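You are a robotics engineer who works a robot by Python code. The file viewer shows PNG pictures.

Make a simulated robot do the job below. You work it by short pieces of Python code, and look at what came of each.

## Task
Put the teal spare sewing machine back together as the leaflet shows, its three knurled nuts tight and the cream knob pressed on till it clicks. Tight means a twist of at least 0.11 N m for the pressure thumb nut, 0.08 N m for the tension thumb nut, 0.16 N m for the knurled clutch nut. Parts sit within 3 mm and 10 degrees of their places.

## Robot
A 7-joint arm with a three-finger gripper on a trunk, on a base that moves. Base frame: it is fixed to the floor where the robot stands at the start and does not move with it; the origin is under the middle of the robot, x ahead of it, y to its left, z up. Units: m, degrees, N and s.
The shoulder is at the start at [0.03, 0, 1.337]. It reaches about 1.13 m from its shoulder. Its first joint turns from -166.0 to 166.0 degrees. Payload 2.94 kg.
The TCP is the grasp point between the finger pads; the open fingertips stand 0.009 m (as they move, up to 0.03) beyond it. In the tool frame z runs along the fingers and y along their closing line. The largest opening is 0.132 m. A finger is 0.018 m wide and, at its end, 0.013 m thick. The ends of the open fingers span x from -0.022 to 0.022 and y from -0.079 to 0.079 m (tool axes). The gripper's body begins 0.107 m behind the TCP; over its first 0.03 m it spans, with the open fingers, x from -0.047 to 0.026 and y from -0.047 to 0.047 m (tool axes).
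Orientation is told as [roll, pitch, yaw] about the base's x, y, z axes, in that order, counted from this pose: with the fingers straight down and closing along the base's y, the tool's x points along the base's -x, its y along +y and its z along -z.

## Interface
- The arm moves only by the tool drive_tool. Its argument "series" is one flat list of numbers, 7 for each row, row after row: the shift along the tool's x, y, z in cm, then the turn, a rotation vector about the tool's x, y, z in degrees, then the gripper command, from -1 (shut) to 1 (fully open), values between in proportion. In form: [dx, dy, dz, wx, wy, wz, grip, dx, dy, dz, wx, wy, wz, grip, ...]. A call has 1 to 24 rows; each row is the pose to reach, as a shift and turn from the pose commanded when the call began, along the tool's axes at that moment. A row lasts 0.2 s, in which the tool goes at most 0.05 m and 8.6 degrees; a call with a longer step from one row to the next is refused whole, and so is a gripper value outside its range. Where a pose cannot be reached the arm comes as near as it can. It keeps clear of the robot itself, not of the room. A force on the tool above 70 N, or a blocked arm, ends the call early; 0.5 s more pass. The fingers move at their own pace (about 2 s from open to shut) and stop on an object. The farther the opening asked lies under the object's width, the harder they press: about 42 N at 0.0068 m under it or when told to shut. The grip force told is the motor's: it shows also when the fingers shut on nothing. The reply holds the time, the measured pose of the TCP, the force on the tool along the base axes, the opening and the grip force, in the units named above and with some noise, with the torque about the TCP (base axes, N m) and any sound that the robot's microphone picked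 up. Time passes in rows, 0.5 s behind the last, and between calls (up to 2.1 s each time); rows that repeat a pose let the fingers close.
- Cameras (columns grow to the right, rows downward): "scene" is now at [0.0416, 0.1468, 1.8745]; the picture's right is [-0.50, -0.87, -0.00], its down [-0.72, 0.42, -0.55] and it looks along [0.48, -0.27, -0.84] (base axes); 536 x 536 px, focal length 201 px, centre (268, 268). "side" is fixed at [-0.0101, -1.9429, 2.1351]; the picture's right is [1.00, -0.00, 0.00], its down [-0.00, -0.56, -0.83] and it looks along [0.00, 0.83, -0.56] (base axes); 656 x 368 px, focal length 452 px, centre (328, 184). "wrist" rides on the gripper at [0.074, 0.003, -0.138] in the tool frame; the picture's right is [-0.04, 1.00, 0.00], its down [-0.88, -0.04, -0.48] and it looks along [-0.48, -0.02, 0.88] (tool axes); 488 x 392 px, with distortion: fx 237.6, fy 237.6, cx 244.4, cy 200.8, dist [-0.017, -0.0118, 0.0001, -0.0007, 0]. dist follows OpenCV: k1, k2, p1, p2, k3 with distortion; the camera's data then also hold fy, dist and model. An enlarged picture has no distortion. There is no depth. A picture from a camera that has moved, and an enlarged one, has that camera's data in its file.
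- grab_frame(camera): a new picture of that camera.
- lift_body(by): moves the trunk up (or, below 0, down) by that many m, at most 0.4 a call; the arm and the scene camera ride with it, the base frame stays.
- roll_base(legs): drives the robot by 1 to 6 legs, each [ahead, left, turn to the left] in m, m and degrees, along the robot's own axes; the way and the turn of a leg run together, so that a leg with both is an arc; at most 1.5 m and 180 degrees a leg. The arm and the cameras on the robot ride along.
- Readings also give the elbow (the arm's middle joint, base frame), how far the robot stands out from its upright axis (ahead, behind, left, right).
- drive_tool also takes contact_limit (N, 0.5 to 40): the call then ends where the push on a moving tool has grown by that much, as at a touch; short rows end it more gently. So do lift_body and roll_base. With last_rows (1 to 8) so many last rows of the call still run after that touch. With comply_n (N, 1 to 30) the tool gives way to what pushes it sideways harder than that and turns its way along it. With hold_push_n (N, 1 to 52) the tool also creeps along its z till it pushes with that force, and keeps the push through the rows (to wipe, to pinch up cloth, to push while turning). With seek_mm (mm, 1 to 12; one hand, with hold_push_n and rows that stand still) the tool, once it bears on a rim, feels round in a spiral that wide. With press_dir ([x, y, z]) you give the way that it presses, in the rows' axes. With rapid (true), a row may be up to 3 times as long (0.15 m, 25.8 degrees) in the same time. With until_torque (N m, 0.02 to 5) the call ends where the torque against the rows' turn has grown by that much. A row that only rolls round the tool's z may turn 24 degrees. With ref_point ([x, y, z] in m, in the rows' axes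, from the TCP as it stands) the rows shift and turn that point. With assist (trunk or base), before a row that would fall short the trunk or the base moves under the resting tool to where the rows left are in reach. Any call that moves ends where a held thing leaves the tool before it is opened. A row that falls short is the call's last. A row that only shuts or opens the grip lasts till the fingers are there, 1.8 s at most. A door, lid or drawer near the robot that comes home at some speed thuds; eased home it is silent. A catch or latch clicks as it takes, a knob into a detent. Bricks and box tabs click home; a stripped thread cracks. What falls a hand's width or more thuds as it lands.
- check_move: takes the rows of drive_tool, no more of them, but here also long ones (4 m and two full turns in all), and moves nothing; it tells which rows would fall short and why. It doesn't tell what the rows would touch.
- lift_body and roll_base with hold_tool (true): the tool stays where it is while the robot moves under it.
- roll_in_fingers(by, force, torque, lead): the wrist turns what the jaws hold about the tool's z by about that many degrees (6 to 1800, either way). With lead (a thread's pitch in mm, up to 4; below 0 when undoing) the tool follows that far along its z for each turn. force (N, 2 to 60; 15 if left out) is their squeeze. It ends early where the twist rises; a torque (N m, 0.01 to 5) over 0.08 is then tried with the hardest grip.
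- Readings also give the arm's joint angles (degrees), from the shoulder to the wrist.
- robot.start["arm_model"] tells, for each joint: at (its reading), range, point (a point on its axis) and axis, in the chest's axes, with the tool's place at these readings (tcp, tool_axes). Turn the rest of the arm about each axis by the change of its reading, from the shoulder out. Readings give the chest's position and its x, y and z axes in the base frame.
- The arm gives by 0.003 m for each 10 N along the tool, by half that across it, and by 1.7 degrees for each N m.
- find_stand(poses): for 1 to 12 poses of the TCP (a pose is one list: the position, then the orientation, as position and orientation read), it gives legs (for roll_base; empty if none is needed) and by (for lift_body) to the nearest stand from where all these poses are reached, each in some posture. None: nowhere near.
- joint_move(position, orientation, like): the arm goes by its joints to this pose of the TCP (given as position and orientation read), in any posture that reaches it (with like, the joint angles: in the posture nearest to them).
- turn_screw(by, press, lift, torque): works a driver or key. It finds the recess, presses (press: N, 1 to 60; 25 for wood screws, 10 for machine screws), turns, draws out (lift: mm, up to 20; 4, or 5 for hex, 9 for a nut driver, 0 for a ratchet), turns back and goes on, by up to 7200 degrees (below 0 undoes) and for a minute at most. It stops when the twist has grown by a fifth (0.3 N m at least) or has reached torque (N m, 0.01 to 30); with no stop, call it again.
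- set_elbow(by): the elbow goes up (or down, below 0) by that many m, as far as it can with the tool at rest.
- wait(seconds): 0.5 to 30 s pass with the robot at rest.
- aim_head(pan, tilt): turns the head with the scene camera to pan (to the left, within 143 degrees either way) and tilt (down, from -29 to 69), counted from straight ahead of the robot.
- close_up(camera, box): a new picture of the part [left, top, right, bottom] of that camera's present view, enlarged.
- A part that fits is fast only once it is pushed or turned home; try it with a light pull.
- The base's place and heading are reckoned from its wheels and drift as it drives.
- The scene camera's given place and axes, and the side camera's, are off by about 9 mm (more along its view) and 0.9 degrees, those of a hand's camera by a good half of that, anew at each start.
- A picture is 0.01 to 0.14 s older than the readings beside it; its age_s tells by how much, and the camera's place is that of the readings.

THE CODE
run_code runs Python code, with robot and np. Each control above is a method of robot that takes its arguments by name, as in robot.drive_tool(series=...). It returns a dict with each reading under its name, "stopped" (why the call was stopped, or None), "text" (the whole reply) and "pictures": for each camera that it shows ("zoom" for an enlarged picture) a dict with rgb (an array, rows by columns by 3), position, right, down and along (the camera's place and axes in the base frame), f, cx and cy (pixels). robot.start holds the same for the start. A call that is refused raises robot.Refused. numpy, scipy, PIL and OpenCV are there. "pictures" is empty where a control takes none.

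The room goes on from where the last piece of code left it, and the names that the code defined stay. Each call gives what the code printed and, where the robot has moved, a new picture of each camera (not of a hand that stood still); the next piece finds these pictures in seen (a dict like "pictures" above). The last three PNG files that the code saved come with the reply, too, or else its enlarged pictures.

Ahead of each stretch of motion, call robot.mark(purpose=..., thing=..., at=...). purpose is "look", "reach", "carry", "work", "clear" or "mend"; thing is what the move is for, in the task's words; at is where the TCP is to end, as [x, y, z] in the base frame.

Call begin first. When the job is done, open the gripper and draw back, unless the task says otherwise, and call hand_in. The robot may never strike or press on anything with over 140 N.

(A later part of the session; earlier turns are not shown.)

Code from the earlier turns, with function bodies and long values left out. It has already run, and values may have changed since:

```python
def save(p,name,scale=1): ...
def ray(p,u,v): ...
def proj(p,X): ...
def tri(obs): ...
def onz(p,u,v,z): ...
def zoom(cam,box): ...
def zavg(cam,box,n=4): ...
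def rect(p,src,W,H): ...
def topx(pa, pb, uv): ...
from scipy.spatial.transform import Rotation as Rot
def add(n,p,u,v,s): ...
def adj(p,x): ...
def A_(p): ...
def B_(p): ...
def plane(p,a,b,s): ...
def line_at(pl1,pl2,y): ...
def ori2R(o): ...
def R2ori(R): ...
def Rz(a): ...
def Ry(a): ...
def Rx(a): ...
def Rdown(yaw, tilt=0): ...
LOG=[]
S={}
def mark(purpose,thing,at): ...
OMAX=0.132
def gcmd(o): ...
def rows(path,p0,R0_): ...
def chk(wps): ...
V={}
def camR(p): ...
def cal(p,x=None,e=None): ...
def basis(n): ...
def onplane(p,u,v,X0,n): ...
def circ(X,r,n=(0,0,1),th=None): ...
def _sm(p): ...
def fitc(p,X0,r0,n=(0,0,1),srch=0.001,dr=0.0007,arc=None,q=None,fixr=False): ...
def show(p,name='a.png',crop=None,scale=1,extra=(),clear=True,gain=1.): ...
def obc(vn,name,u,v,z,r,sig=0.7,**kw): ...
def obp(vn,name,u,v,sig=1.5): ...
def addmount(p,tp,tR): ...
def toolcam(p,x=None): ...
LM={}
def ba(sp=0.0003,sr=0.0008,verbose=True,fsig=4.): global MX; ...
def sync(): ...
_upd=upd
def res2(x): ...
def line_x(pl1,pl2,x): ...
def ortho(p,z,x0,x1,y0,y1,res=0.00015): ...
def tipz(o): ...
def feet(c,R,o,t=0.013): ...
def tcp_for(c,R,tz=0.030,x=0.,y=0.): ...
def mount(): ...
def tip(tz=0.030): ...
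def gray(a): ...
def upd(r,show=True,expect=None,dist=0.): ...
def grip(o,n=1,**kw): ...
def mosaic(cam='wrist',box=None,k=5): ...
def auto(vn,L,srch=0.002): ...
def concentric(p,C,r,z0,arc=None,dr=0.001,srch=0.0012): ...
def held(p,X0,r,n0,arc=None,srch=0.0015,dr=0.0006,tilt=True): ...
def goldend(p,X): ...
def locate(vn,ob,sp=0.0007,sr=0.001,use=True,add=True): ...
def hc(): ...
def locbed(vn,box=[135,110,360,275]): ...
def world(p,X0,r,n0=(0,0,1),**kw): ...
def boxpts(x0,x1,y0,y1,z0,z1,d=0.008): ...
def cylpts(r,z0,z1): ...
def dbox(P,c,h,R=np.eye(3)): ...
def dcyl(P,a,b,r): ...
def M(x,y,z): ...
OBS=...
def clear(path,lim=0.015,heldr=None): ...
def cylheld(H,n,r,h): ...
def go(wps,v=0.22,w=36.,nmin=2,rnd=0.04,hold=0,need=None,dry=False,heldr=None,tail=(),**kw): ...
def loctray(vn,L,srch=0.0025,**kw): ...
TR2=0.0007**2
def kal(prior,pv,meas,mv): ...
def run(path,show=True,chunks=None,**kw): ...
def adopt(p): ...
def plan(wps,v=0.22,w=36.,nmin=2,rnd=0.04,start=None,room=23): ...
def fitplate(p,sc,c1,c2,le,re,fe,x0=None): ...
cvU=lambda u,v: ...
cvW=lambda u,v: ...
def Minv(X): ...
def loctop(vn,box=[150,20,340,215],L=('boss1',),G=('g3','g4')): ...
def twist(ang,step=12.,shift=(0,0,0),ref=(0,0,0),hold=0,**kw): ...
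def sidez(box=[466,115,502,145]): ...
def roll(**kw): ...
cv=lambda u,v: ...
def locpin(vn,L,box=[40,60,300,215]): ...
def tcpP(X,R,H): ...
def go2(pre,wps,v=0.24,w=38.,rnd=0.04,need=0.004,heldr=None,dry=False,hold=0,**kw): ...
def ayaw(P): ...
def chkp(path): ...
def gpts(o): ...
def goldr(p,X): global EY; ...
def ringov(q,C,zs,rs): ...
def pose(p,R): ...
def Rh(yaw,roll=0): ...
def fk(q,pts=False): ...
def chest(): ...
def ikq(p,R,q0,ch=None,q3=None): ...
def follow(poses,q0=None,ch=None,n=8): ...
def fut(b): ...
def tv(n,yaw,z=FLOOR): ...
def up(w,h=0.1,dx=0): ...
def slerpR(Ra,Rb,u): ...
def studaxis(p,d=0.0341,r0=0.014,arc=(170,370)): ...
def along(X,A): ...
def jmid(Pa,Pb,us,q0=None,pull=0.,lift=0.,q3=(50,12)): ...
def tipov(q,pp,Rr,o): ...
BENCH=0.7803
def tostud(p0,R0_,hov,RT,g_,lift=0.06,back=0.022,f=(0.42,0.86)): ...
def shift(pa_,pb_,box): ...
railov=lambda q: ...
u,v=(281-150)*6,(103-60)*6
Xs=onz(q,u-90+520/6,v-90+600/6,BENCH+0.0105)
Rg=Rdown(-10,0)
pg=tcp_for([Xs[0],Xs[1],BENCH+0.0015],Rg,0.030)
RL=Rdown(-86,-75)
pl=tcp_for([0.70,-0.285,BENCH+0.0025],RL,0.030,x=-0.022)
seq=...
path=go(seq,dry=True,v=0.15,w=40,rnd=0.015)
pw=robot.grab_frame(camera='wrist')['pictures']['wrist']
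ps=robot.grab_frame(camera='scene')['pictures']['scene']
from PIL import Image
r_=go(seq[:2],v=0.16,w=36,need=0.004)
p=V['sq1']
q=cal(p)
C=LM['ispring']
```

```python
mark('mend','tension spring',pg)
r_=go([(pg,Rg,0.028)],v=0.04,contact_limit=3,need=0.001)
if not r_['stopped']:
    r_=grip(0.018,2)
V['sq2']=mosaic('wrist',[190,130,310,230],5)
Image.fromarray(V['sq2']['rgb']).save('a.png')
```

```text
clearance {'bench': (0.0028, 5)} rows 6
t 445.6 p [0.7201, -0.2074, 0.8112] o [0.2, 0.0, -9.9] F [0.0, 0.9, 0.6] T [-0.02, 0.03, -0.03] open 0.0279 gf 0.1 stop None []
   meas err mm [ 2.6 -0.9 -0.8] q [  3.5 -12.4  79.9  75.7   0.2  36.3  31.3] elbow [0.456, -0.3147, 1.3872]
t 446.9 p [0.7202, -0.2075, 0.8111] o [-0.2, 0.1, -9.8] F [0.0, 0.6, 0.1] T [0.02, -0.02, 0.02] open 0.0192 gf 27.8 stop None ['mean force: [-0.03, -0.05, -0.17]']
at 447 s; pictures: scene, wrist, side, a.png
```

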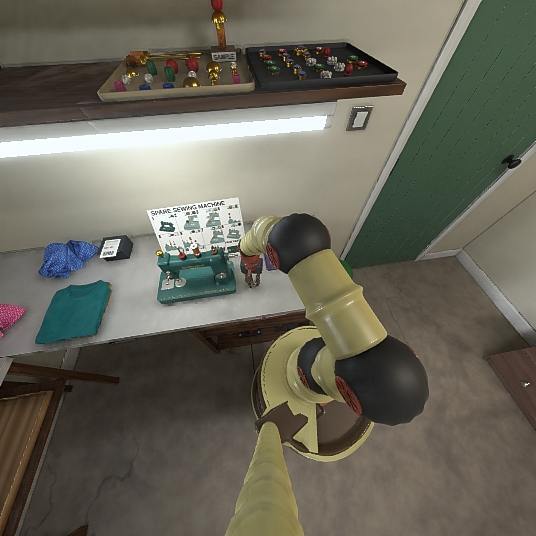

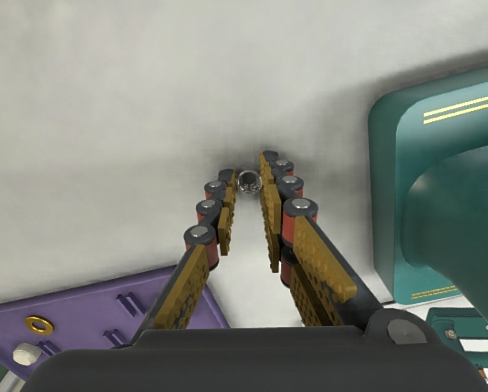

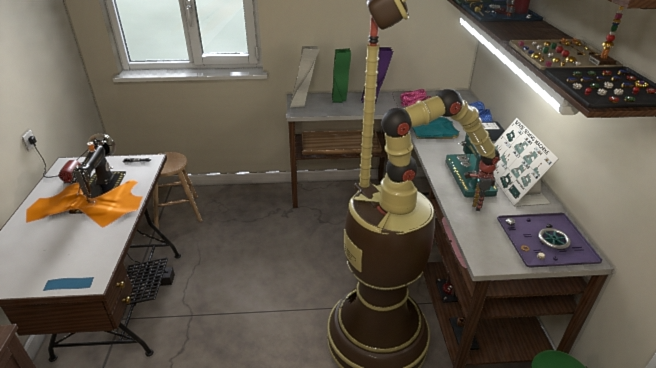

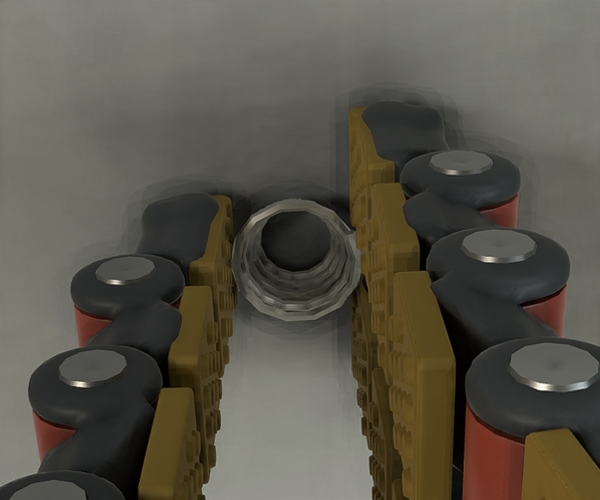

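```python
g_=robot.grab_frame(camera='wrist'); print(g_['text'][:600])
p=V['sq2']; t=toolcam(p)
for z in (0.018,0.020,0.022):
    print(z, np.round(onplane(t,296,258,np.array([0,0,z]),np.array([0,0,1.]))*1000,1), np.round(onplane(t,232,258,np.array([0,0,z]),np.array([0,0,1.]))*1000,1), np.round(onplane(t,361,258,np.array([0,0,z]),np.array([0,0,1.]))*1000,1))
```

```text
taken
0.018 [ 2.5  0.4 18. ] [ 2.9 -9.  18. ] [ 2.1  9.9 18. ]
0.02 [ 1.6  0.4 20. ] [ 2.  -9.2 20. ] [ 1.2 10.  20. ]
0.022 [ 0.7  0.4 22. ] [ 1.1 -9.3 22. ] [ 0.4 10.1 22. ]
at 447 s; pictures: none, as the robot has not moved
```

```python
mark('mend','tension spring',pl)
wps=[seq[3],(pl+np.array([0,0,0.03]),RL,0.018),(pl+np.array([0,0,0.007]),RL,0.018)]
path=go(wps,v=0.14,w=32,dry=True,need=0.003)
print(type(path),len(path))
print(chkp(path))
```

```text
clearance {'bench': (0.004, 0)} rows 30
<class 'list'> 30
every row is in reach
True
at 447 s; pictures: scene, wrist, side
```

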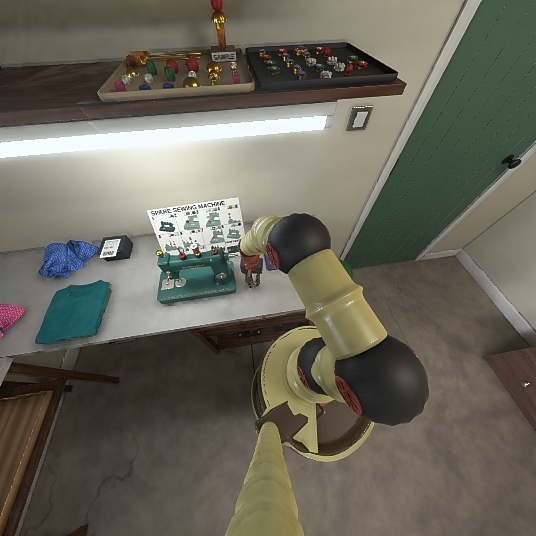

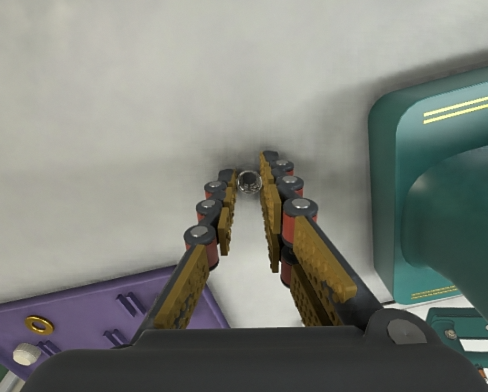

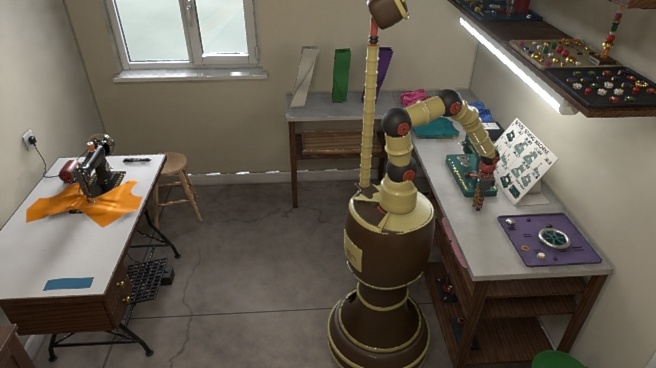

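```python
r_=go(wps,v=0.14,w=32,need=0.003)
print(r_['stopped'])
V['sq3']=mosaic('wrist',[190,130,310,230],5)
Image.fromarray(V['sq3']['rgb']).save('a.png')
print(S['p'],S['c'])
```

```text
clearance {'bench': (0.004, 0)} rows 30
t 448.0 p [0.7189, -0.2139, 0.8214] o [-0.3, 0.1, -9.8] F [-0.4, -0.5, 0.4] T [-0.02, 0.09, 0.0] open 0.0185 gf 0.2 stop stopped in row 4: the held thing left the tool; the commanded pose is now the measured one ['stopped in row 4: the held thing left the tool; the commanded pose is now the measured one']
   meas err mm [16.8 94.8  2.8] q [  4.1 -13.5  78.9  77.2  -0.2  37.2  31. ] elbow [0.448, -0.3186, 1.3964]
stopped in row 4: the held thing left the tool; the commanded pose is now the measured one
[ 0.7184 -0.2134  0.8216] [ 0.7184 -0.2134  0.8216]
at 448 s; pictures: scene, wrist, side, a.png
```

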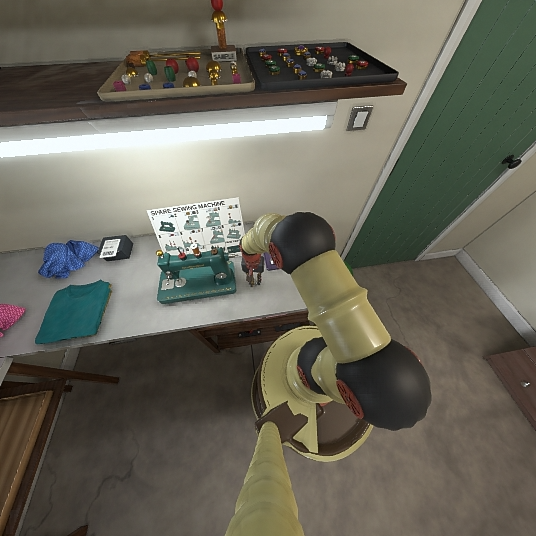

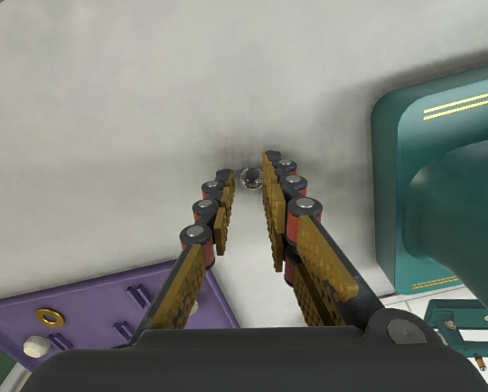

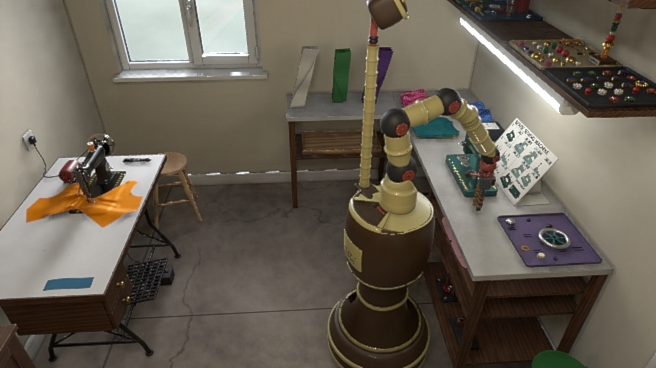

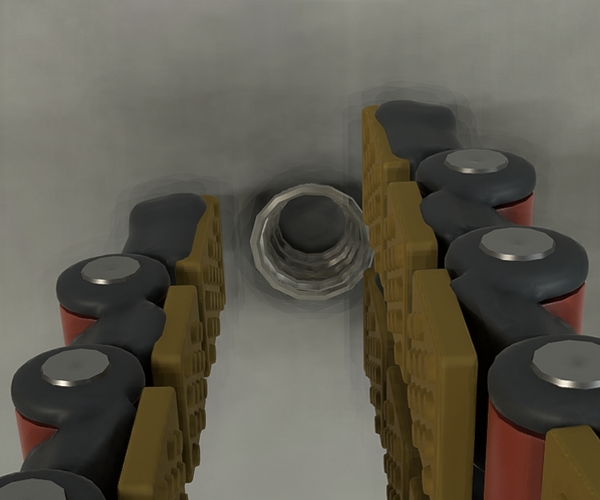

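```python
print([x[2] for x in path[:8]], S['g'], gcmd(0.018))
print(S['r']['text'])
import dis
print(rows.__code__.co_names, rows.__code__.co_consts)
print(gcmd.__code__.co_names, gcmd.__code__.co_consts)
dis.dis(grip)
print(seen['wrist']['age_s'])
```

```text
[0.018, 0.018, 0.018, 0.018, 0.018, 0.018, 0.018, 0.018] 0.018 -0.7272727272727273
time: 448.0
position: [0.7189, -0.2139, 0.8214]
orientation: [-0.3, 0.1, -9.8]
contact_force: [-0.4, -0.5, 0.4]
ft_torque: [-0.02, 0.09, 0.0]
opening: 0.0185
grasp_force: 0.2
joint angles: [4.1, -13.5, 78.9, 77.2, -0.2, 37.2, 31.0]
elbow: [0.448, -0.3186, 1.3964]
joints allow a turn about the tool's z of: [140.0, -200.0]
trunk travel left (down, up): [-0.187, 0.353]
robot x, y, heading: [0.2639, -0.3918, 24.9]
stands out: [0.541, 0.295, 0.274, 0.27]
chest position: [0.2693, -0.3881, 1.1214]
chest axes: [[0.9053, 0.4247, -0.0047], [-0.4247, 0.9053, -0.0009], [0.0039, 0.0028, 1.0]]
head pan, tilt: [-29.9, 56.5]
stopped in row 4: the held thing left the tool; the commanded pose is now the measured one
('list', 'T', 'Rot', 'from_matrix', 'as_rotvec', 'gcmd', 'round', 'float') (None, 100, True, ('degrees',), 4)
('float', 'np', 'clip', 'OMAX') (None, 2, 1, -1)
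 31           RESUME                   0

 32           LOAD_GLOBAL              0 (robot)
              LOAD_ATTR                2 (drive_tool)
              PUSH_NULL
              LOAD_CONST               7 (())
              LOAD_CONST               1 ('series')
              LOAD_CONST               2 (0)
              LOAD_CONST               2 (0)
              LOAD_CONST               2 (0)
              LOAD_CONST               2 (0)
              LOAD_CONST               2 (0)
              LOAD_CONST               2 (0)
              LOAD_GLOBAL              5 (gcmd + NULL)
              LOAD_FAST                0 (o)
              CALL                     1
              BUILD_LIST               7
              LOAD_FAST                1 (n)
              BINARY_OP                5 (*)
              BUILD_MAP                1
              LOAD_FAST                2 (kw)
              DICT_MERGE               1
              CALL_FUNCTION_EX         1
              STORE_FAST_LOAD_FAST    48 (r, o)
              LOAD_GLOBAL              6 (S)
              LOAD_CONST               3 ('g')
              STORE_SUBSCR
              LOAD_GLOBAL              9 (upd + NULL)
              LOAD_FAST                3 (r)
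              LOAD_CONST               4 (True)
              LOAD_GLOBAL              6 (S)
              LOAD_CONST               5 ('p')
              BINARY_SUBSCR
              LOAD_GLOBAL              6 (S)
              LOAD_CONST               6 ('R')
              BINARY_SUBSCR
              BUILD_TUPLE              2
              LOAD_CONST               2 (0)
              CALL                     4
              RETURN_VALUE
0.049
at 448 s; pictures: none, as the robot has not moved
```

```python
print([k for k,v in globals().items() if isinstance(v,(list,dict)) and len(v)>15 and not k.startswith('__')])
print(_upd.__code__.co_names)
print(len(TR2), TR2[-1] if TR2 else None)
for k in ['spa','spb','spc','spd','spe','spf','spg','sph','spi','spj','spk','sq2','sq3']:
    print(k,{kk:(vv if np.isscalar(vv) else None) for kk,vv in V[k].items() if kk not in('rgb',)})
```

```text
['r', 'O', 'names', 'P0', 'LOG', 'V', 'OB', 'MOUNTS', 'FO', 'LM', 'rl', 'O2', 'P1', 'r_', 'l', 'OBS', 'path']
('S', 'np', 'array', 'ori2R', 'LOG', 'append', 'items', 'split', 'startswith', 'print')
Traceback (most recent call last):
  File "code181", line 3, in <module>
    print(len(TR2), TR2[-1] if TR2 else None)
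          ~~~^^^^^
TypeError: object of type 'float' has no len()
at 448 s; pictures: none, as the robot has not moved
```

```python
print(len(LOG), LOG[-1].keys() if isinstance(LOG[-1],dict) else LOG[-1])
for e in LOG[-75:]:
    print(e['time'],e['position'],e['opening'],e['grasp_force'],(e.get('stopped') or '')[:60])
```

```text
138 dict_keys(['stopped', 'text', 'time', 'position', 'orientation', 'contact_force', 'ft_torque', 'opening', 'grasp_force', 'joint angles', 'elbow', "joints allow a turn about the tool's z of", 'trunk travel left (down, up)', 'robot x, y, heading', 'stands out', 'chest position', 'chest axes', 'head pan, tilt', 'stopped in row 4'])
255.7 [0.7376, 0.0658, 1.0662] 0.0059 40.8 stopped in row 6: the force on the tool changed by as much a
256.6 [0.7373, 0.0658, 1.0659] 0.0201 0.1 
262.1 [0.9193, -0.5567, 0.8658] 0.0201 0.1 
263.6 [0.9431, -0.5549, 0.8452] 0.0201 0.0 
264.8 [0.942, -0.5549, 0.845] 0.006 40.9 
270.7 [0.7428, 0.0058, 1.0878] 0.0056 40.8 
272.8 [0.7431, 0.0066, 1.0668] 0.0061 40.5 
274.3 [0.7435, 0.0063, 1.067] 0.0202 0.1 
279.3 [1.097, -0.378, 0.8257] 0.0399 0.1 
281.3 [1.0969, -0.3808, 0.814] 0.0362 0.0 stopped in row 8: the force on the tool changed by as much a
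282.2 [1.0971, -0.3784, 0.8145] 0.0272 16.0 
287.6 [0.7484, 0.0659, 1.1045] 0.0272 15.8 
291.0 [0.7504, 0.066, 1.0471] 0.0272 15.1 stopped in row 14: the force on the tool changed by as much 
291.7 [0.7491, 0.066, 1.0478] 0.0384 0.0 
297.5 [1.1051, -0.4458, 0.8297] 0.0384 0.0 
299.5 [1.1085, -0.4462, 0.8142] 0.0347 0.0 stopped in row 8: the force on the tool changed by as much a
300.6 [1.1083, -0.4461, 0.8141] 0.0271 15.3 
306.0 [0.7513, 0.0064, 1.1061] 0.0271 15.5 
309.5 [0.7525, 0.0054, 1.048] 0.0271 15.5 stopped in row 15: the force on the tool changed by as much 
311.0 [0.7544, 0.0069, 1.0464] 0.0382 0.0 
316.0 [0.8088, -0.5387, 0.8562] 0.0423 0.0 
317.9 [0.839, -0.5391, 0.8271] 0.0364 0.0 
319.4 [0.839, -0.5393, 0.8273] 0.0258 20.2 
324.5 [0.7425, 0.0083, 1.1179] 0.0258 19.7 
327.7 [0.7437, 0.0081, 1.0663] 0.0258 19.8 stopped in row 14: the force on the tool changed by as much 
328.9 [0.7442, 0.0053, 1.0652] 0.0396 0.1 
333.6 [0.9543, -0.3428, 0.8336] 0.0396 0.1 
335.3 [0.9529, -0.3406, 0.8185] 0.0334 0.0 
337.3 [0.9533, -0.3404, 0.8187] 0.0274 15.2 
341.5 [0.7601, -0.0602, 1.0705] 0.0274 15.5 
343.4 [0.7604, -0.0599, 1.0532] 0.0274 15.4 stopped in row 7: the force on the tool changed by as much a
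345.4 [0.7596, -0.0613, 1.0448] 0.0274 15.7 stopped in row 8: the force on the tool changed by as much a
346.4 [0.7604, -0.0602, 1.0429] 0.0364 0.0 
350.8 [1.0785, -0.3218, 0.8262] 0.0364 0.1 
352.7 [1.0782, -0.3217, 0.8141] 0.0324 0.2 stopped in row 7: the force on the tool changed by as much a
354.2 [1.0787, -0.3215, 0.8168] 0.0211 0.1 stopped in row 1: the held thing left the tool; the commande
355.6 [1.0774, -0.3232, 0.8174] 0.0331 0.1 
357.6 [1.078, -0.3233, 0.8141] 0.0293 0.0 
359.2 [1.0772, -0.3236, 0.8136] 0.0254 11.1 
360.5 [1.0763, -0.3231, 0.8307] 0.0254 11.3 
363.9 [0.7137, -0.2516, 0.9606] 0.0254 11.2 
365.7 [0.6438, -0.15, 0.9607] 0.0254 11.3 
369.8 [0.6272, 0.1338, 0.9508] 0.0254 10.8 
373.6 [0.68, 0.139, 0.9504] 0.0254 11.7 stopped in row 16: the force on the tool changed by as much 
374.5 [0.6799, 0.139, 0.9507] 0.0337 0.0 
377.9 [0.6562, -0.2232, 0.9407] 0.0316 0.1 
382.6 [1.0848, -0.5592, 0.8347] 0.0316 0.0 
383.9 [1.0823, -0.5553, 0.8148] 0.0316 0.1 
386.6 [1.0847, -0.5573, 0.8128] 0.0252 9.9 
390.1 [0.7541, -0.3354, 0.9274] 0.0224 0.1 stopped in row 16: the held thing left the tool; the command
393.3 [0.7302, -0.3589, 0.8242] 0.0311 0.0 
394.3 [0.7324, -0.3598, 0.8126] 0.0311 0.0 
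397.0 [0.7314, -0.359, 0.8098] 0.0252 8.3 
400.0 [0.8921, -0.4063, 0.8257] 0.0252 9.1 
401.5 [0.8905, -0.4076, 0.8215] 0.0252 8.6 stopped in row 5: the force on the tool changed by as much a
403.7 [0.8908, -0.4064, 0.8169] 0.0252 15.9 
409.2 [0.6291, 0.1351, 0.9505] 0.0249 14.2 
412.7 [0.6779, 0.1375, 0.95] 0.0249 15.8 stopped in row 15: the force on the tool changed by as much 
413.6 [0.6786, 0.1368, 0.9498] 0.0343 0.1 
417.2 [0.6552, -0.2183, 0.9406] 0.027 0.1 
421.7 [1.0305, -0.5599, 0.8385] 0.027 0.0 
423.4 [1.0319, -0.5591, 0.8158] 0.0258 0.0 
425.5 [1.0334, -0.5602, 0.8128] 0.0182 15.6 
427.2 [1.0327, -0.558, 0.8328] 0.0155 6.0 
428.4 [1.0302, -0.5591, 0.8324] 0.0155 6.1 
432.0 [0.8897, -0.4062, 0.8305] 0.0155 6.0 
433.6 [0.89, -0.408, 0.8224] 0.0155 6.1 stopped in row 6: the force on the tool changed by as much a
434.9 [0.8911, -0.4069, 0.8171] 0.0242 0.1 
436.0 [0.891, -0.4064, 0.8175] 0.0193 15.4 
437.2 [0.8903, -0.4057, 0.8319] 0.0193 14.7 
440.2 [0.6738, -0.1841, 0.939] 0.0148 0.0 stopped in row 13: the held thing left the tool; the command
443.9 [0.7175, -0.2071, 0.8319] 0.0279 0.0 
445.6 [0.7201, -0.2074, 0.8112] 0.0279 0.1 
446.9 [0.7202, -0.2075, 0.8111] 0.0192 27.8 
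448.0 [0.7189, -0.2139, 0.8214] 0.0185 0.2 stopped in row 4: the held thing left the tool; the commande
at 448 s; pictures: none, as the robot has not moved
```

```python
p=V['sq3']; q=cal(p)
C=onz(q,311,241,0.7908); print(C, onz(q,250,241,0.7908), onz(q,372,241,0.7908))
print(onz(q,309,222,BENCH+0.001))
print(S['p'],S['R'].T@(C-S['p']))
```

```text
[ 0.7192 -0.2109  0.7908] [ 0.7172 -0.2203  0.7908] [ 0.7212 -0.2015  0.7908]
[ 0.7199 -0.2112  0.7813]
[ 0.7184 -0.2134  0.8216] [-0.0004  0.0028  0.0308]
at 448 s; pictures: none, as the robot has not moved
```

```python
LM['ispring']=np.array([0.7194,-0.2110,0.7908])
pg=np.array([0.7190,-0.2110,0.8120])
mark('mend','tension spring',pg)
p0=S['c'].copy()
path=[(p0+np.array([0,0.0005,0.001]),Rg,0.029),(p0+np.array([0.0003,0.0015,0.001]),Rg,0.029),(np.r_[pg[:2],p0[2]],Rg,0.029),(np.r_[pg[:2],0.818],Rg,0.029),(np.r_[pg[:2],0.8145],Rg,0.029),(pg,Rg,0.029)]
r_=run(path,contact_limit=3)
if not r_['stopped']:
    S_g=(round(gcmd(0.0165),4)+1)/2*OMAX
    r_=grip(S_g,2)
V['sq4']=mosaic('wrist',[190,130,310,230],5)
Image.fromarray(V['sq4']['rgb']).save('a.png')
```

```text
t 450.5 p [0.7173, -0.2113, 0.8147] o [0.3, 0.1, -9.9] F [-0.1, 0.4, -0.4] T [0.01, 0.02, 0.01] open 0.0293 gf 0.2 stop None []
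   meas err mm [-2.2 -0.2  2.4] q [  4.  -12.6  79.2  76.8   0.5  36.3  30.5] elbow [0.4537, -0.3153, 1.393]
t 451.9 p [0.7177, -0.2116, 0.8147] o [0.2, 0.1, -9.9] F [-0.1, 0.3, 1.2] T [0.01, 0.01, -0.01] open 0.0196 gf 11.5 stop None ['mean force: [-0.19, -0.03, 0.56]']
at 452 s; pictures: scene, wrist, side, a.png
```

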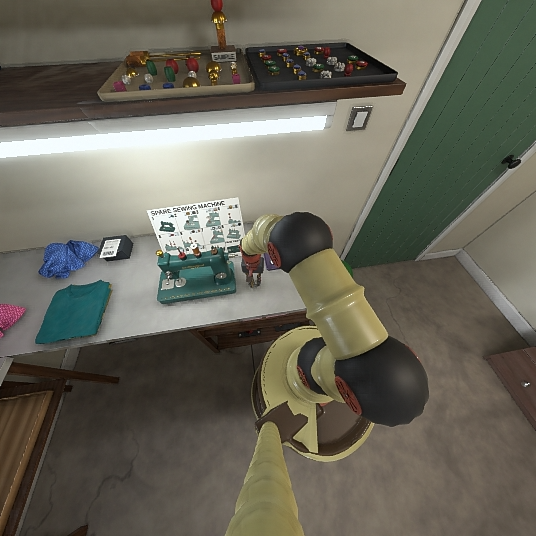

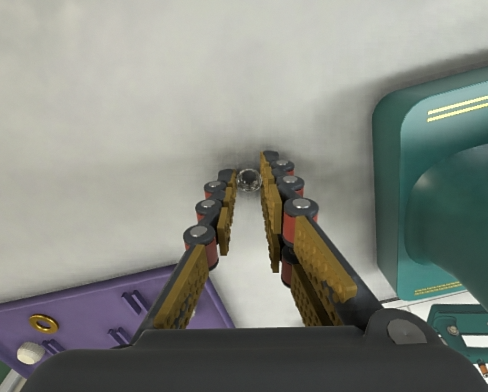

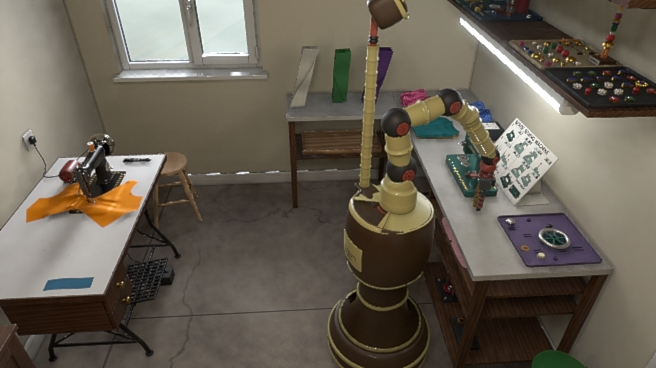

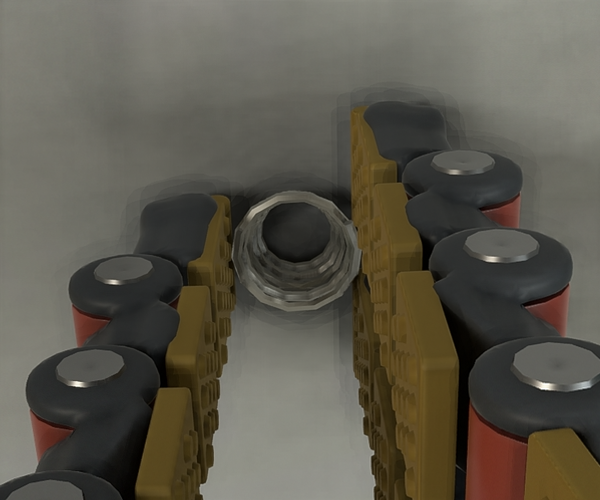

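```python
g_=S['g']
mark('mend','tension spring',pl)
wps=[(np.array([0.715,-0.222,0.838]),Rg,g_),(pl+np.array([0,0,0.022]),RL,g_),(pl+np.array([0,0,0.005]),RL,g_)]
path=go(wps,v=0.14,w=30,dry=True,need=0.003)
if chkp(path):
    r_=go(wps,v=0.14,w=30,need=0.003)
V['sq5']=mosaic('wrist',[190,130,310,230],5)
Image.fromarray(V['sq5']['rgb']).save('a.png')
print(S['p'],S['c'])
```

```text
clearance {'bench': (0.0065, 0)} rows 30
every row is in reach
clearance {'bench': (0.0065, 0)} rows 30
t 455.3 p [0.7084, -0.2654, 0.8377] o [16.2, 35.2, -37.6] F [-0.3, -0.7, 0.0] T [0.02, -0.01, -0.02] open 0.0196 gf 12.1 stop None []
t 458.8 p [0.7005, -0.3083, 0.8167] o [-0.1, 75.2, -86.0] F [-0.6, 0.3, -0.6] T [-0.01, 0.01, 0.01] open 0.0196 gf 11.2 stop None []
   meas err mm [-1.3 -0.1 -0.3] q [49.2 20.4 75.7 65.8 59.1 84.2 15.7] elbow [0.561, -0.4982, 1.2662]
[ 0.7004 -0.3084  0.8165] [ 0.7008 -0.3083  0.8166]
at 459 s; pictures: scene, wrist, side, a.png
```

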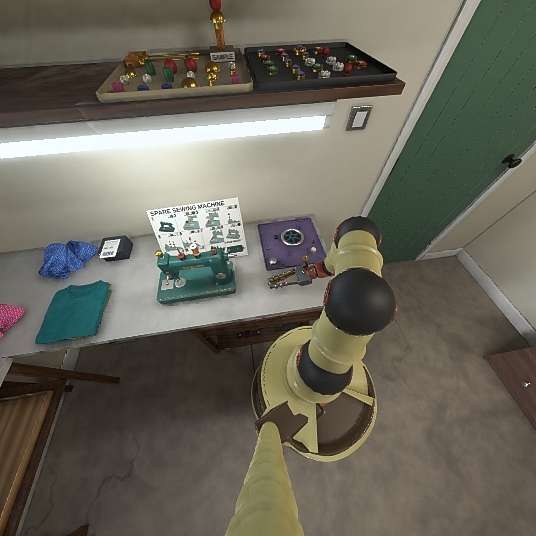

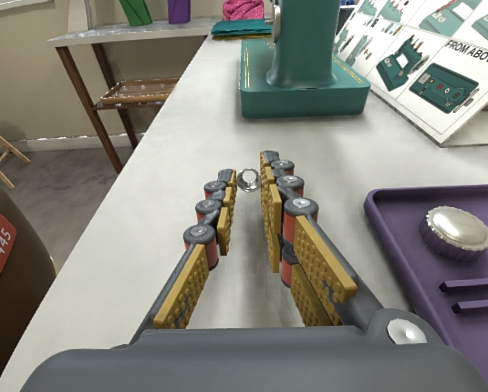

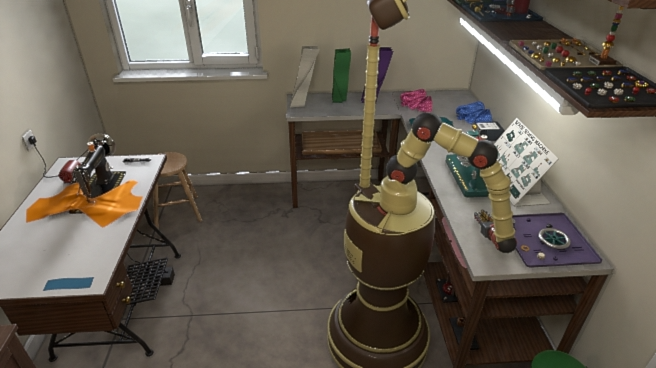

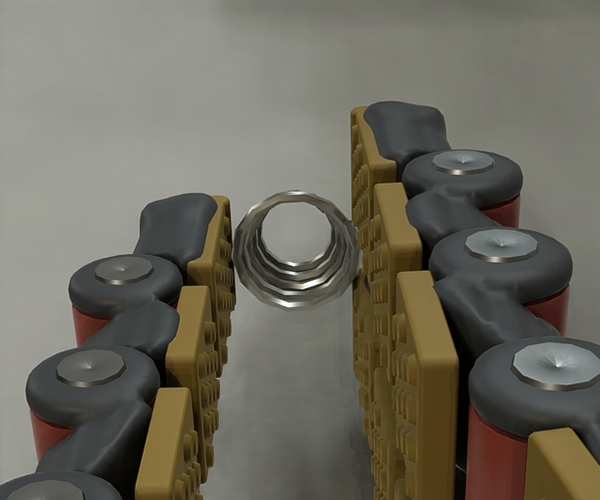

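```python
p1=S['c']-np.array([0,0,0.0058])
mark('mend','tension spring',p1)
r_=run([(S['c']-np.array([0,0,0.003]),RL,g_),(p1,RL,g_)],contact_limit=3)
r_=grip(0.032,2)
V['sq6']=mosaic('wrist',[170,120,330,260],5)
Image.fromarray(V['sq6']['rgb']).save('a.png')
```

```text
t 459.7 p [0.7, -0.3075, 0.8103] o [-0.2, 75.2, -86.0] F [-0.7, -0.2, 0.2] T [-0.01, -0.03, 0.01] open 0.0196 gf 12.0 stop None []
   meas err mm [-1.3  0.  -0.5] q [49.1 21.4 75.7 65.1 59.1 84.  15.5] elbow [0.5675, -0.499, 1.262]
t 460.9 p [0.699, -0.308, 0.8113] o [-0.4, 75.2, -86.3] F [-0.2, 0.4, 0.2] T [0.04, -0.03, 0.0] open 0.0325 gf 0.1 stop None ['mean force: [-0.05, -0.13, 0.31]']
at 461 s; pictures: scene, wrist, side, a.png
```

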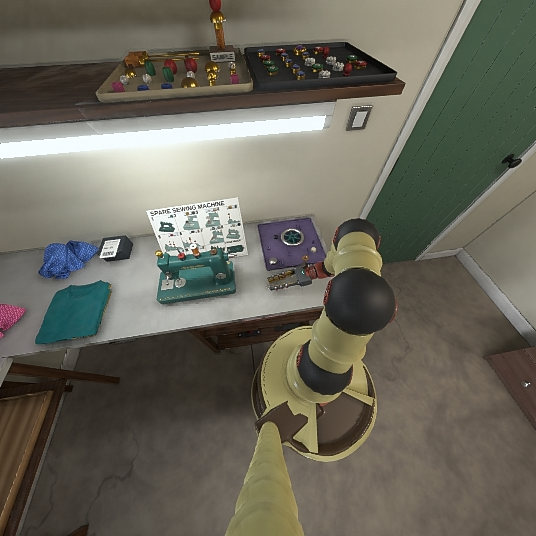

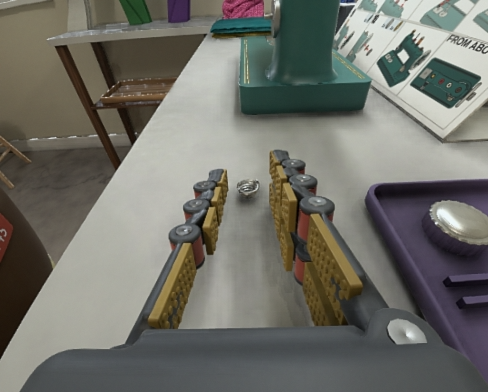

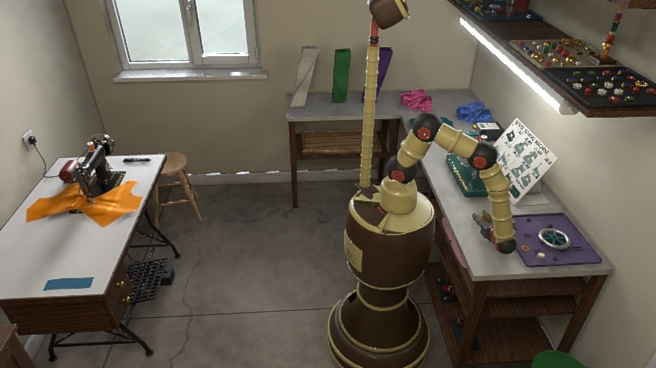

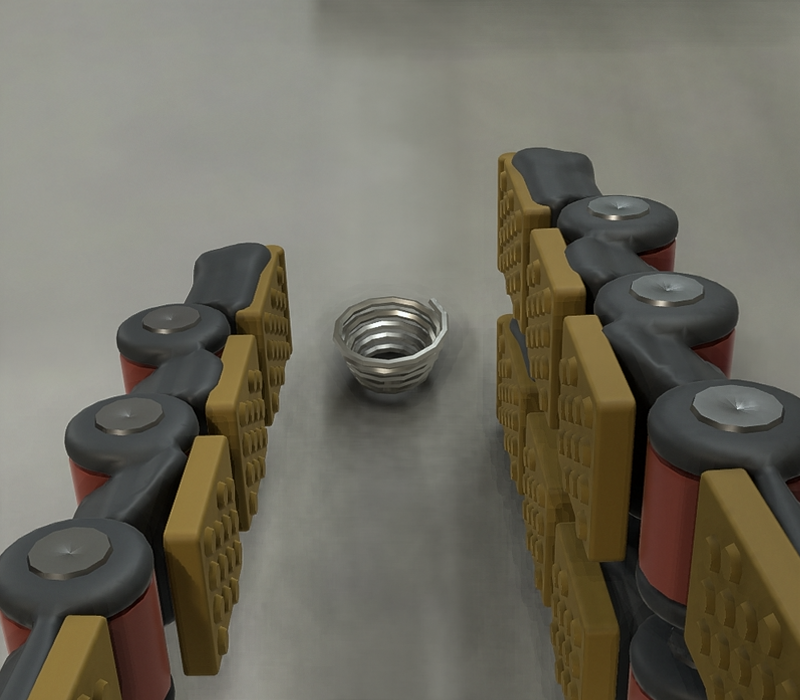

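```python
q=cal(V['sq6'])
for z in (0.7903,0.7913):
    C=onz(q,391,329,z); print(C,np.linalg.norm(onz(q,333,329,z)-onz(q,449,329,z)))
print('narrow near edge',onz(q,390,393,BENCH+0.0005))
C=onz(q,391,329,0.7908); LM['ispring']=C
Rg=Rdown(-86,0)
def Rrot(ax,a): return Rot.from_rotvec(np.array(ax,float)*a,degrees=True).as_matrix()
for rho in (20,-20):
    R_=Rdown(-86,-65)@Rrot([0,0,1],rho)
    print(rho,'tool y up component',R_[2,1])
pg=C-Rg@np.array([-0.0065,0,0.0245])
print(pg,S['p'],S['c'])
hov=pg+np.array([0,0,0.016])
wps=[(S['c']+np.array([0,-0.002,0.022]),slerpR(S['R'],Rg,0.12),0.030),(hov+np.array([0,0,0.008]),slerpR(S['R'],Rg,0.9),0.030),(hov,Rg,0.030)]
OBS['spring']=lambda P,C=C.copy(): dcyl(P,np.r_[C[:2],BENCH],C,0.0101)
path=go(wps,v=0.14,w=34,dry=True,need=0.0005)
print(chkp(path))
print([np.round(x[0][2]-0.03*-x[1][2,2]-0.022*x[1][2,0]-BENCH,4) for x in path])
```

```text
[ 0.6966 -0.2731  0.7903] 0.019545103982820885
[ 0.6967 -0.2743  0.7913] 0.01939285824666436
narrow near edge [ 0.6964 -0.2787  0.7808]
20 tool y up component -0.3099755192194446
-20 tool y up component 0.3099755192194446
[ 0.6962 -0.2672  0.8153] [ 0.6998 -0.3083  0.8109] [ 0.7003 -0.3083  0.8106]
clearance {'bench': (0.0037, 0), 'spring': (0.0077, 0)} rows 17
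every row is in reach
True
[np.float64(0.0037), np.float64(0.0106), np.float64(0.0186), np.float64(0.0187), np.float64(0.0181), np.float64(0.018), np.float64(0.0183), np.float64(0.0192), np.float64(0.0206), np.float64(0.0225), np.float64(0.0248), np.float64(0.0252), np.float64(0.0233), np.float64(0.022), np.float64(0.0213), np.float64(0.021), np.float64(0.021)]
at 461 s; pictures: scene, wrist, side
```

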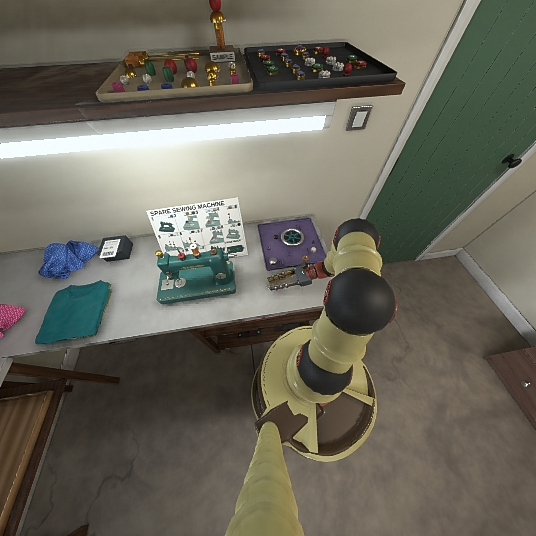

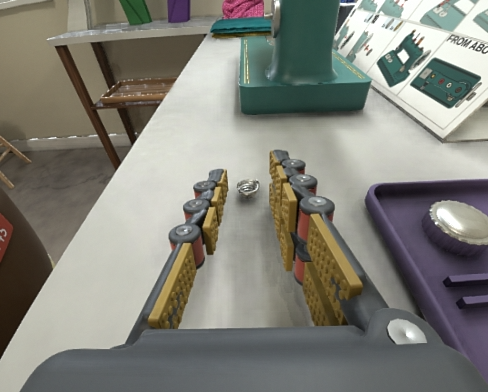

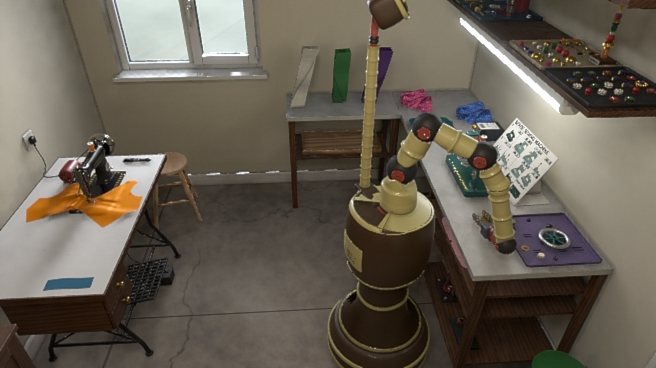

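```python
wps=[(w[0],w[1],0.032) for w in wps]
mark('mend','tension spring',hov)
r_=go(wps,v=0.14,w=34,need=0.0005)
V['sq7']=mosaic('wrist',[190,130,310,230],5)
Image.fromarray(V['sq7']['rgb']).save('a.png')
q=cal(V['sq7']); print(proj(q,C), S['p'],S['c'])
```

```text
clearance {'bench': (0.0037, 0), 'spring': (0.0086, 0)} rows 17
t 464.4 p [0.6966, -0.2657, 0.8323] o [0.1, -0.1, -86.3] F [-0.6, 0.1, 0.3] T [-0.01, -0.01, -0.02] open 0.0325 gf 0.1 stop None []
   meas err mm [0.6 1.1 0.7] q [  9.7  -8.3  63.5  95.1  -0.2  29.4 101.9] elbow [0.4614, -0.3305, 1.4395]
[289.9185 256.3023] [ 0.6968 -0.2662  0.832 ] [ 0.6966 -0.2665  0.8317]
at 464 s; pictures: scene, wrist, side, a.png
```

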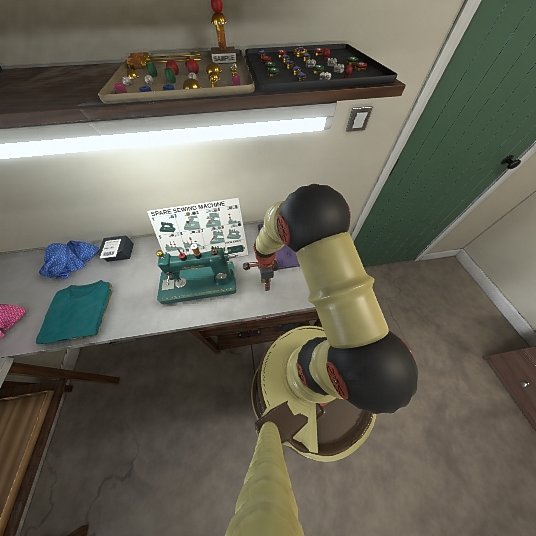

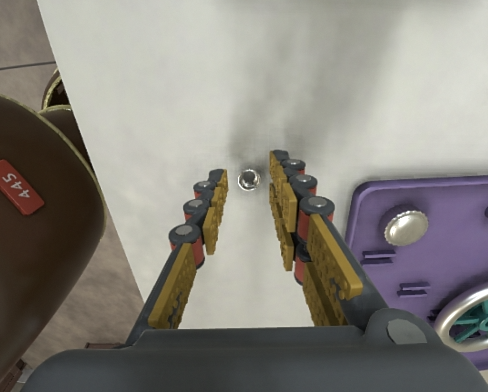

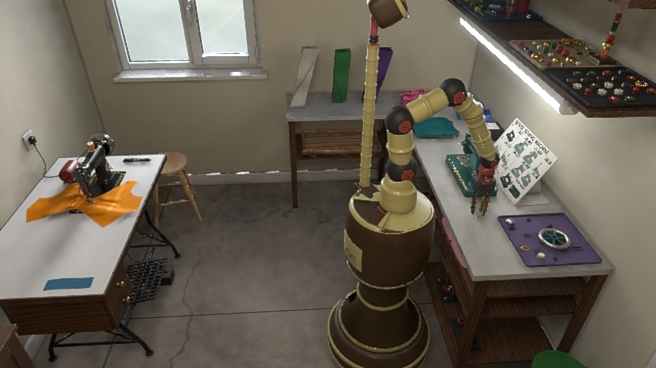

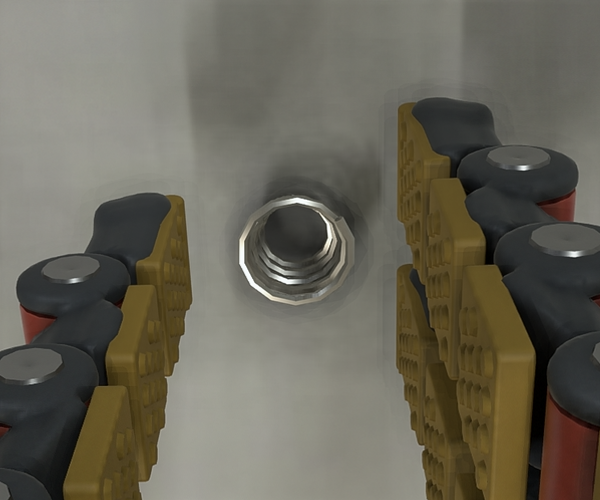

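```python
C=onz(q,297,250,0.7908); print(C, onz(q,298,229,BENCH+0.001))
LM['ispring']=C
pg=C-Rg@np.array([-0.0065,0,0.0240])
OBS.pop('spring')
mark('mend','tension spring',pg)
r_=go([(pg,Rg,0.032)],v=0.03,need=0.001)
V['sq8']=mosaic('wrist',[190,130,310,230],5)
Image.fromarray(V['sq8']['rgb']).save('a.png')
t=toolcam(V['sq8']); print(S['p'],S['c'],proj(t,np.array([-0.0065,0,S['p'][2]-0.7908])))
```

```text
[ 0.6978 -0.2725  0.7908] [ 0.6981 -0.2727  0.7813]
clearance {'bench': (0.0058, 4)} rows 5
t 466.5 p [0.6976, -0.2655, 0.8152] o [0.1, -0.2, -85.8] F [-0.4, 0.5, 0.2] T [-0.04, -0.03, 0.0] open 0.0325 gf 0.0 stop None []
   meas err mm [-0.4  0.3  0.5] q [  9.7  -6.4  64.4  94.   -0.3  27.8 101.4] elbow [0.4718, -0.3316, 1.4337]
[ 0.6971 -0.2659  0.8151] [ 0.6972 -0.266   0.815 ] [295.1185 294.6875]
at 467 s; pictures: scene, wrist, side, a.png
```

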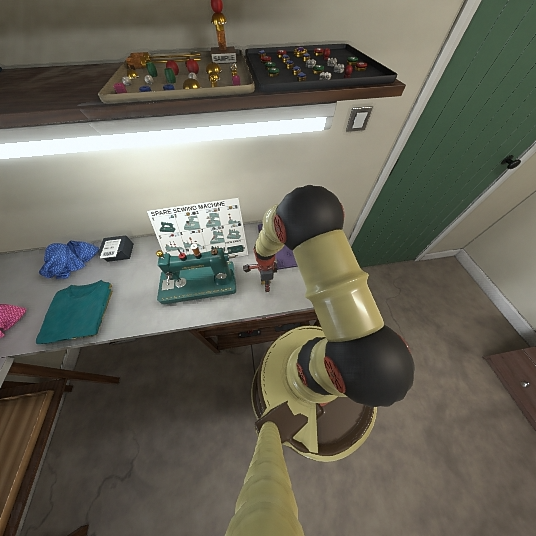

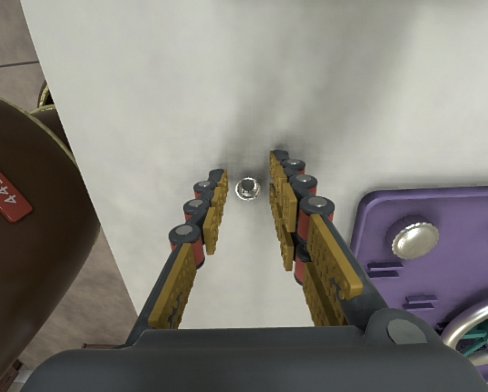

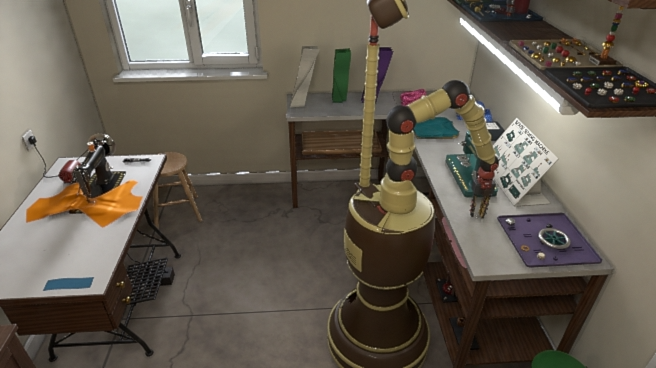

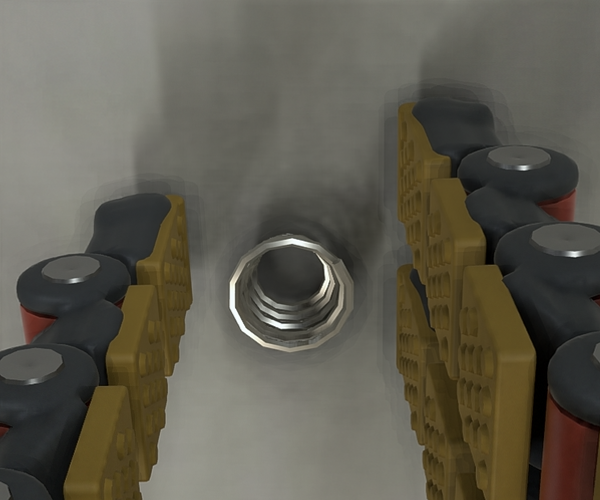

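```python
def gq(o): return (round(gcmd(o),4)+1)/2*OMAX
r_=grip(gq(0.0171),2)
V['sq9']=mosaic('wrist',[190,130,310,230],5)
Image.fromarray(V['sq9']['rgb']).save('a.png')
```

```text
t 467.9 p [0.6971, -0.2666, 0.8146] o [0.0, -0.3, -85.8] F [-0.6, 0.1, 0.9] T [-0.03, 0.05, -0.03] open 0.0203 gf 11.8 stop None ['mean force: [-0.14, -0.05, 0.36]']
at 468 s; pictures: scene, wrist, side, a.png
```

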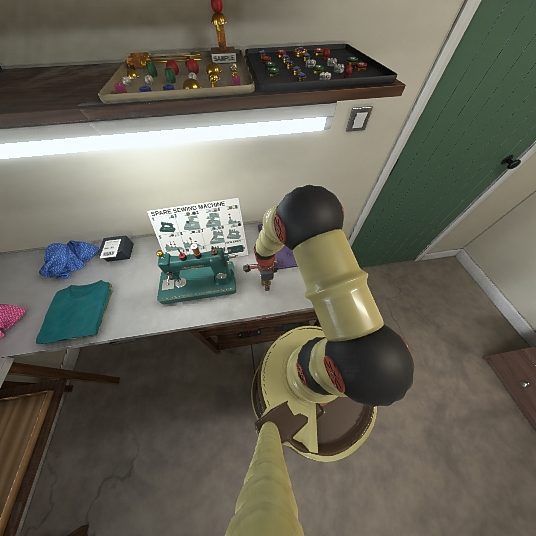

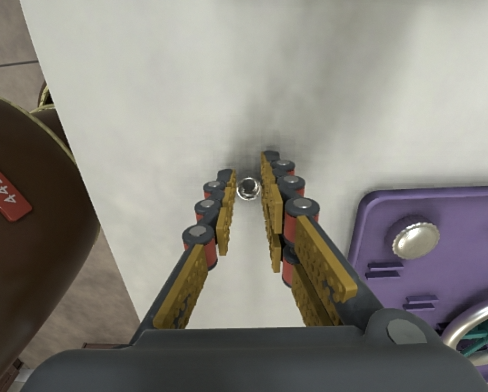

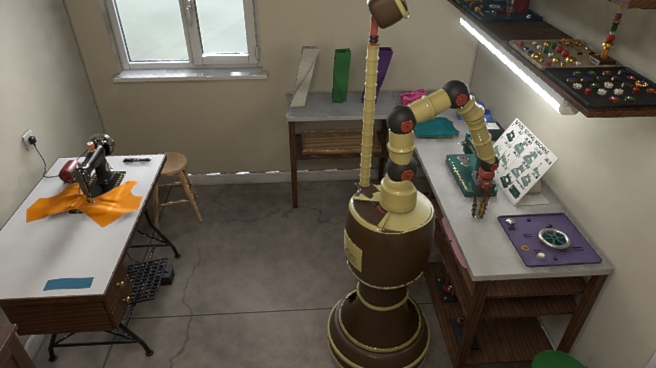

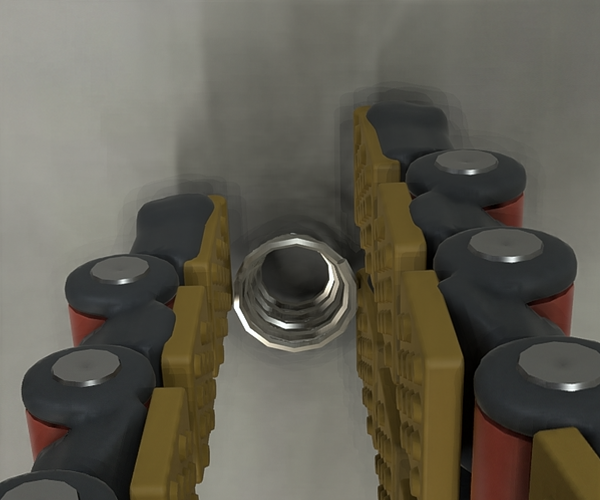

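```python
g_=S['g']
RL=Rdown(-86,-65)@Rrot([0,0,1],-19)
def corners(o,z=0.03):
    P=[]
    for x0,x1,s in ((-0.009,0.009,-1),(0.004,0.022,1),(-0.022,-0.004,1)):
        for x in (x0,x1):
            for y in (o/2,o/2+0.013): P.append((x,s*y,z))
    return np.array(P)
low=(corners(0.0203)@RL.T)[:,2]; print(np.round(low*1000,1))
Hs=np.array([-0.0061,0,0.024])
sp=np.vstack([circ(Hs,0.0101),circ(Hs+[0,0,0.0105],0.0065)])
print('spring low',(circ(Hs,0.0101)@RL.T)[:,2].min(),(circ(Hs+[0,0,0.0105],0.0065)@RL.T)[:,2].min())
pl=np.array([0.700,-0.297,BENCH-low.min()+0.0008])
mark('mend','tension spring',pl)
wps=[(S['c']+np.array([0,-0.003,0.016]),slerpR(Rg,RL,0.08),g_),(pl+np.array([0,0,0.013]),slerpR(Rg,RL,0.93),g_),(pl+np.array([0,0,0.0035]),RL,g_)]
path=go(wps,v=0.12,w=30,dry=True,need=0.002)
print([np.round((x[0][2]+(corners(0.0203)@x[1].T)[:,2].min()-BENCH)*1000,1) for x in path])
if chkp(path):
    r_=go(wps,v=0.12,w=30,need=0.002)
V['sr1']=mosaic('wrist',[190,130,310,230],5)
Image.fromarray(V['sr1']['rgb']).save('a.png')
print(S['p'],S['c'],pl)
```

```text
[-23.4 -27.2  -8.  -11.8  -6.3  -2.4   9.2  13.  -28.5 -24.7 -13.1  -9.3]
spring low -0.024522937841547673 -0.02569803780801183
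clearance {'bench': (0.0056, 17)} rows 18
[np.float64(7.1), np.float64(13.9), np.float64(17.9), np.float64(15.8), np.float64(14.0), np.float64(12.6), np.float64(11.5), np.float64(10.8), np.float64(10.5), np.float64(10.5), np.float64(10.8), np.float64(11.5), np.float64(11.4), np.float64(8.6), np.float64(6.1), np.float64(4.8), np.float64(4.4), np.float64(4.3)]
every row is in reach
clearance {'bench': (0.0056, 17)} rows 18
t 472.3 p [0.6997, -0.2976, 0.8122] o [34.7, 59.3, -47.0] F [-0.6, 0.0, -0.4] T [0.0, 0.01, -0.01] open 0.0203 gf 12.3 stop None []
   meas err mm [ 0.  -1.3 -1.3] q [46.1  9.4 83.1 65.2 57.9 75.9  1.8] elbow [0.5342, -0.4703, 1.2963]
[ 0.7    -0.2982  0.8119] [ 0.7    -0.2978  0.8124] [ 0.7    -0.297   0.8096]
at 472 s; pictures: scene, wrist, side, a.png
```

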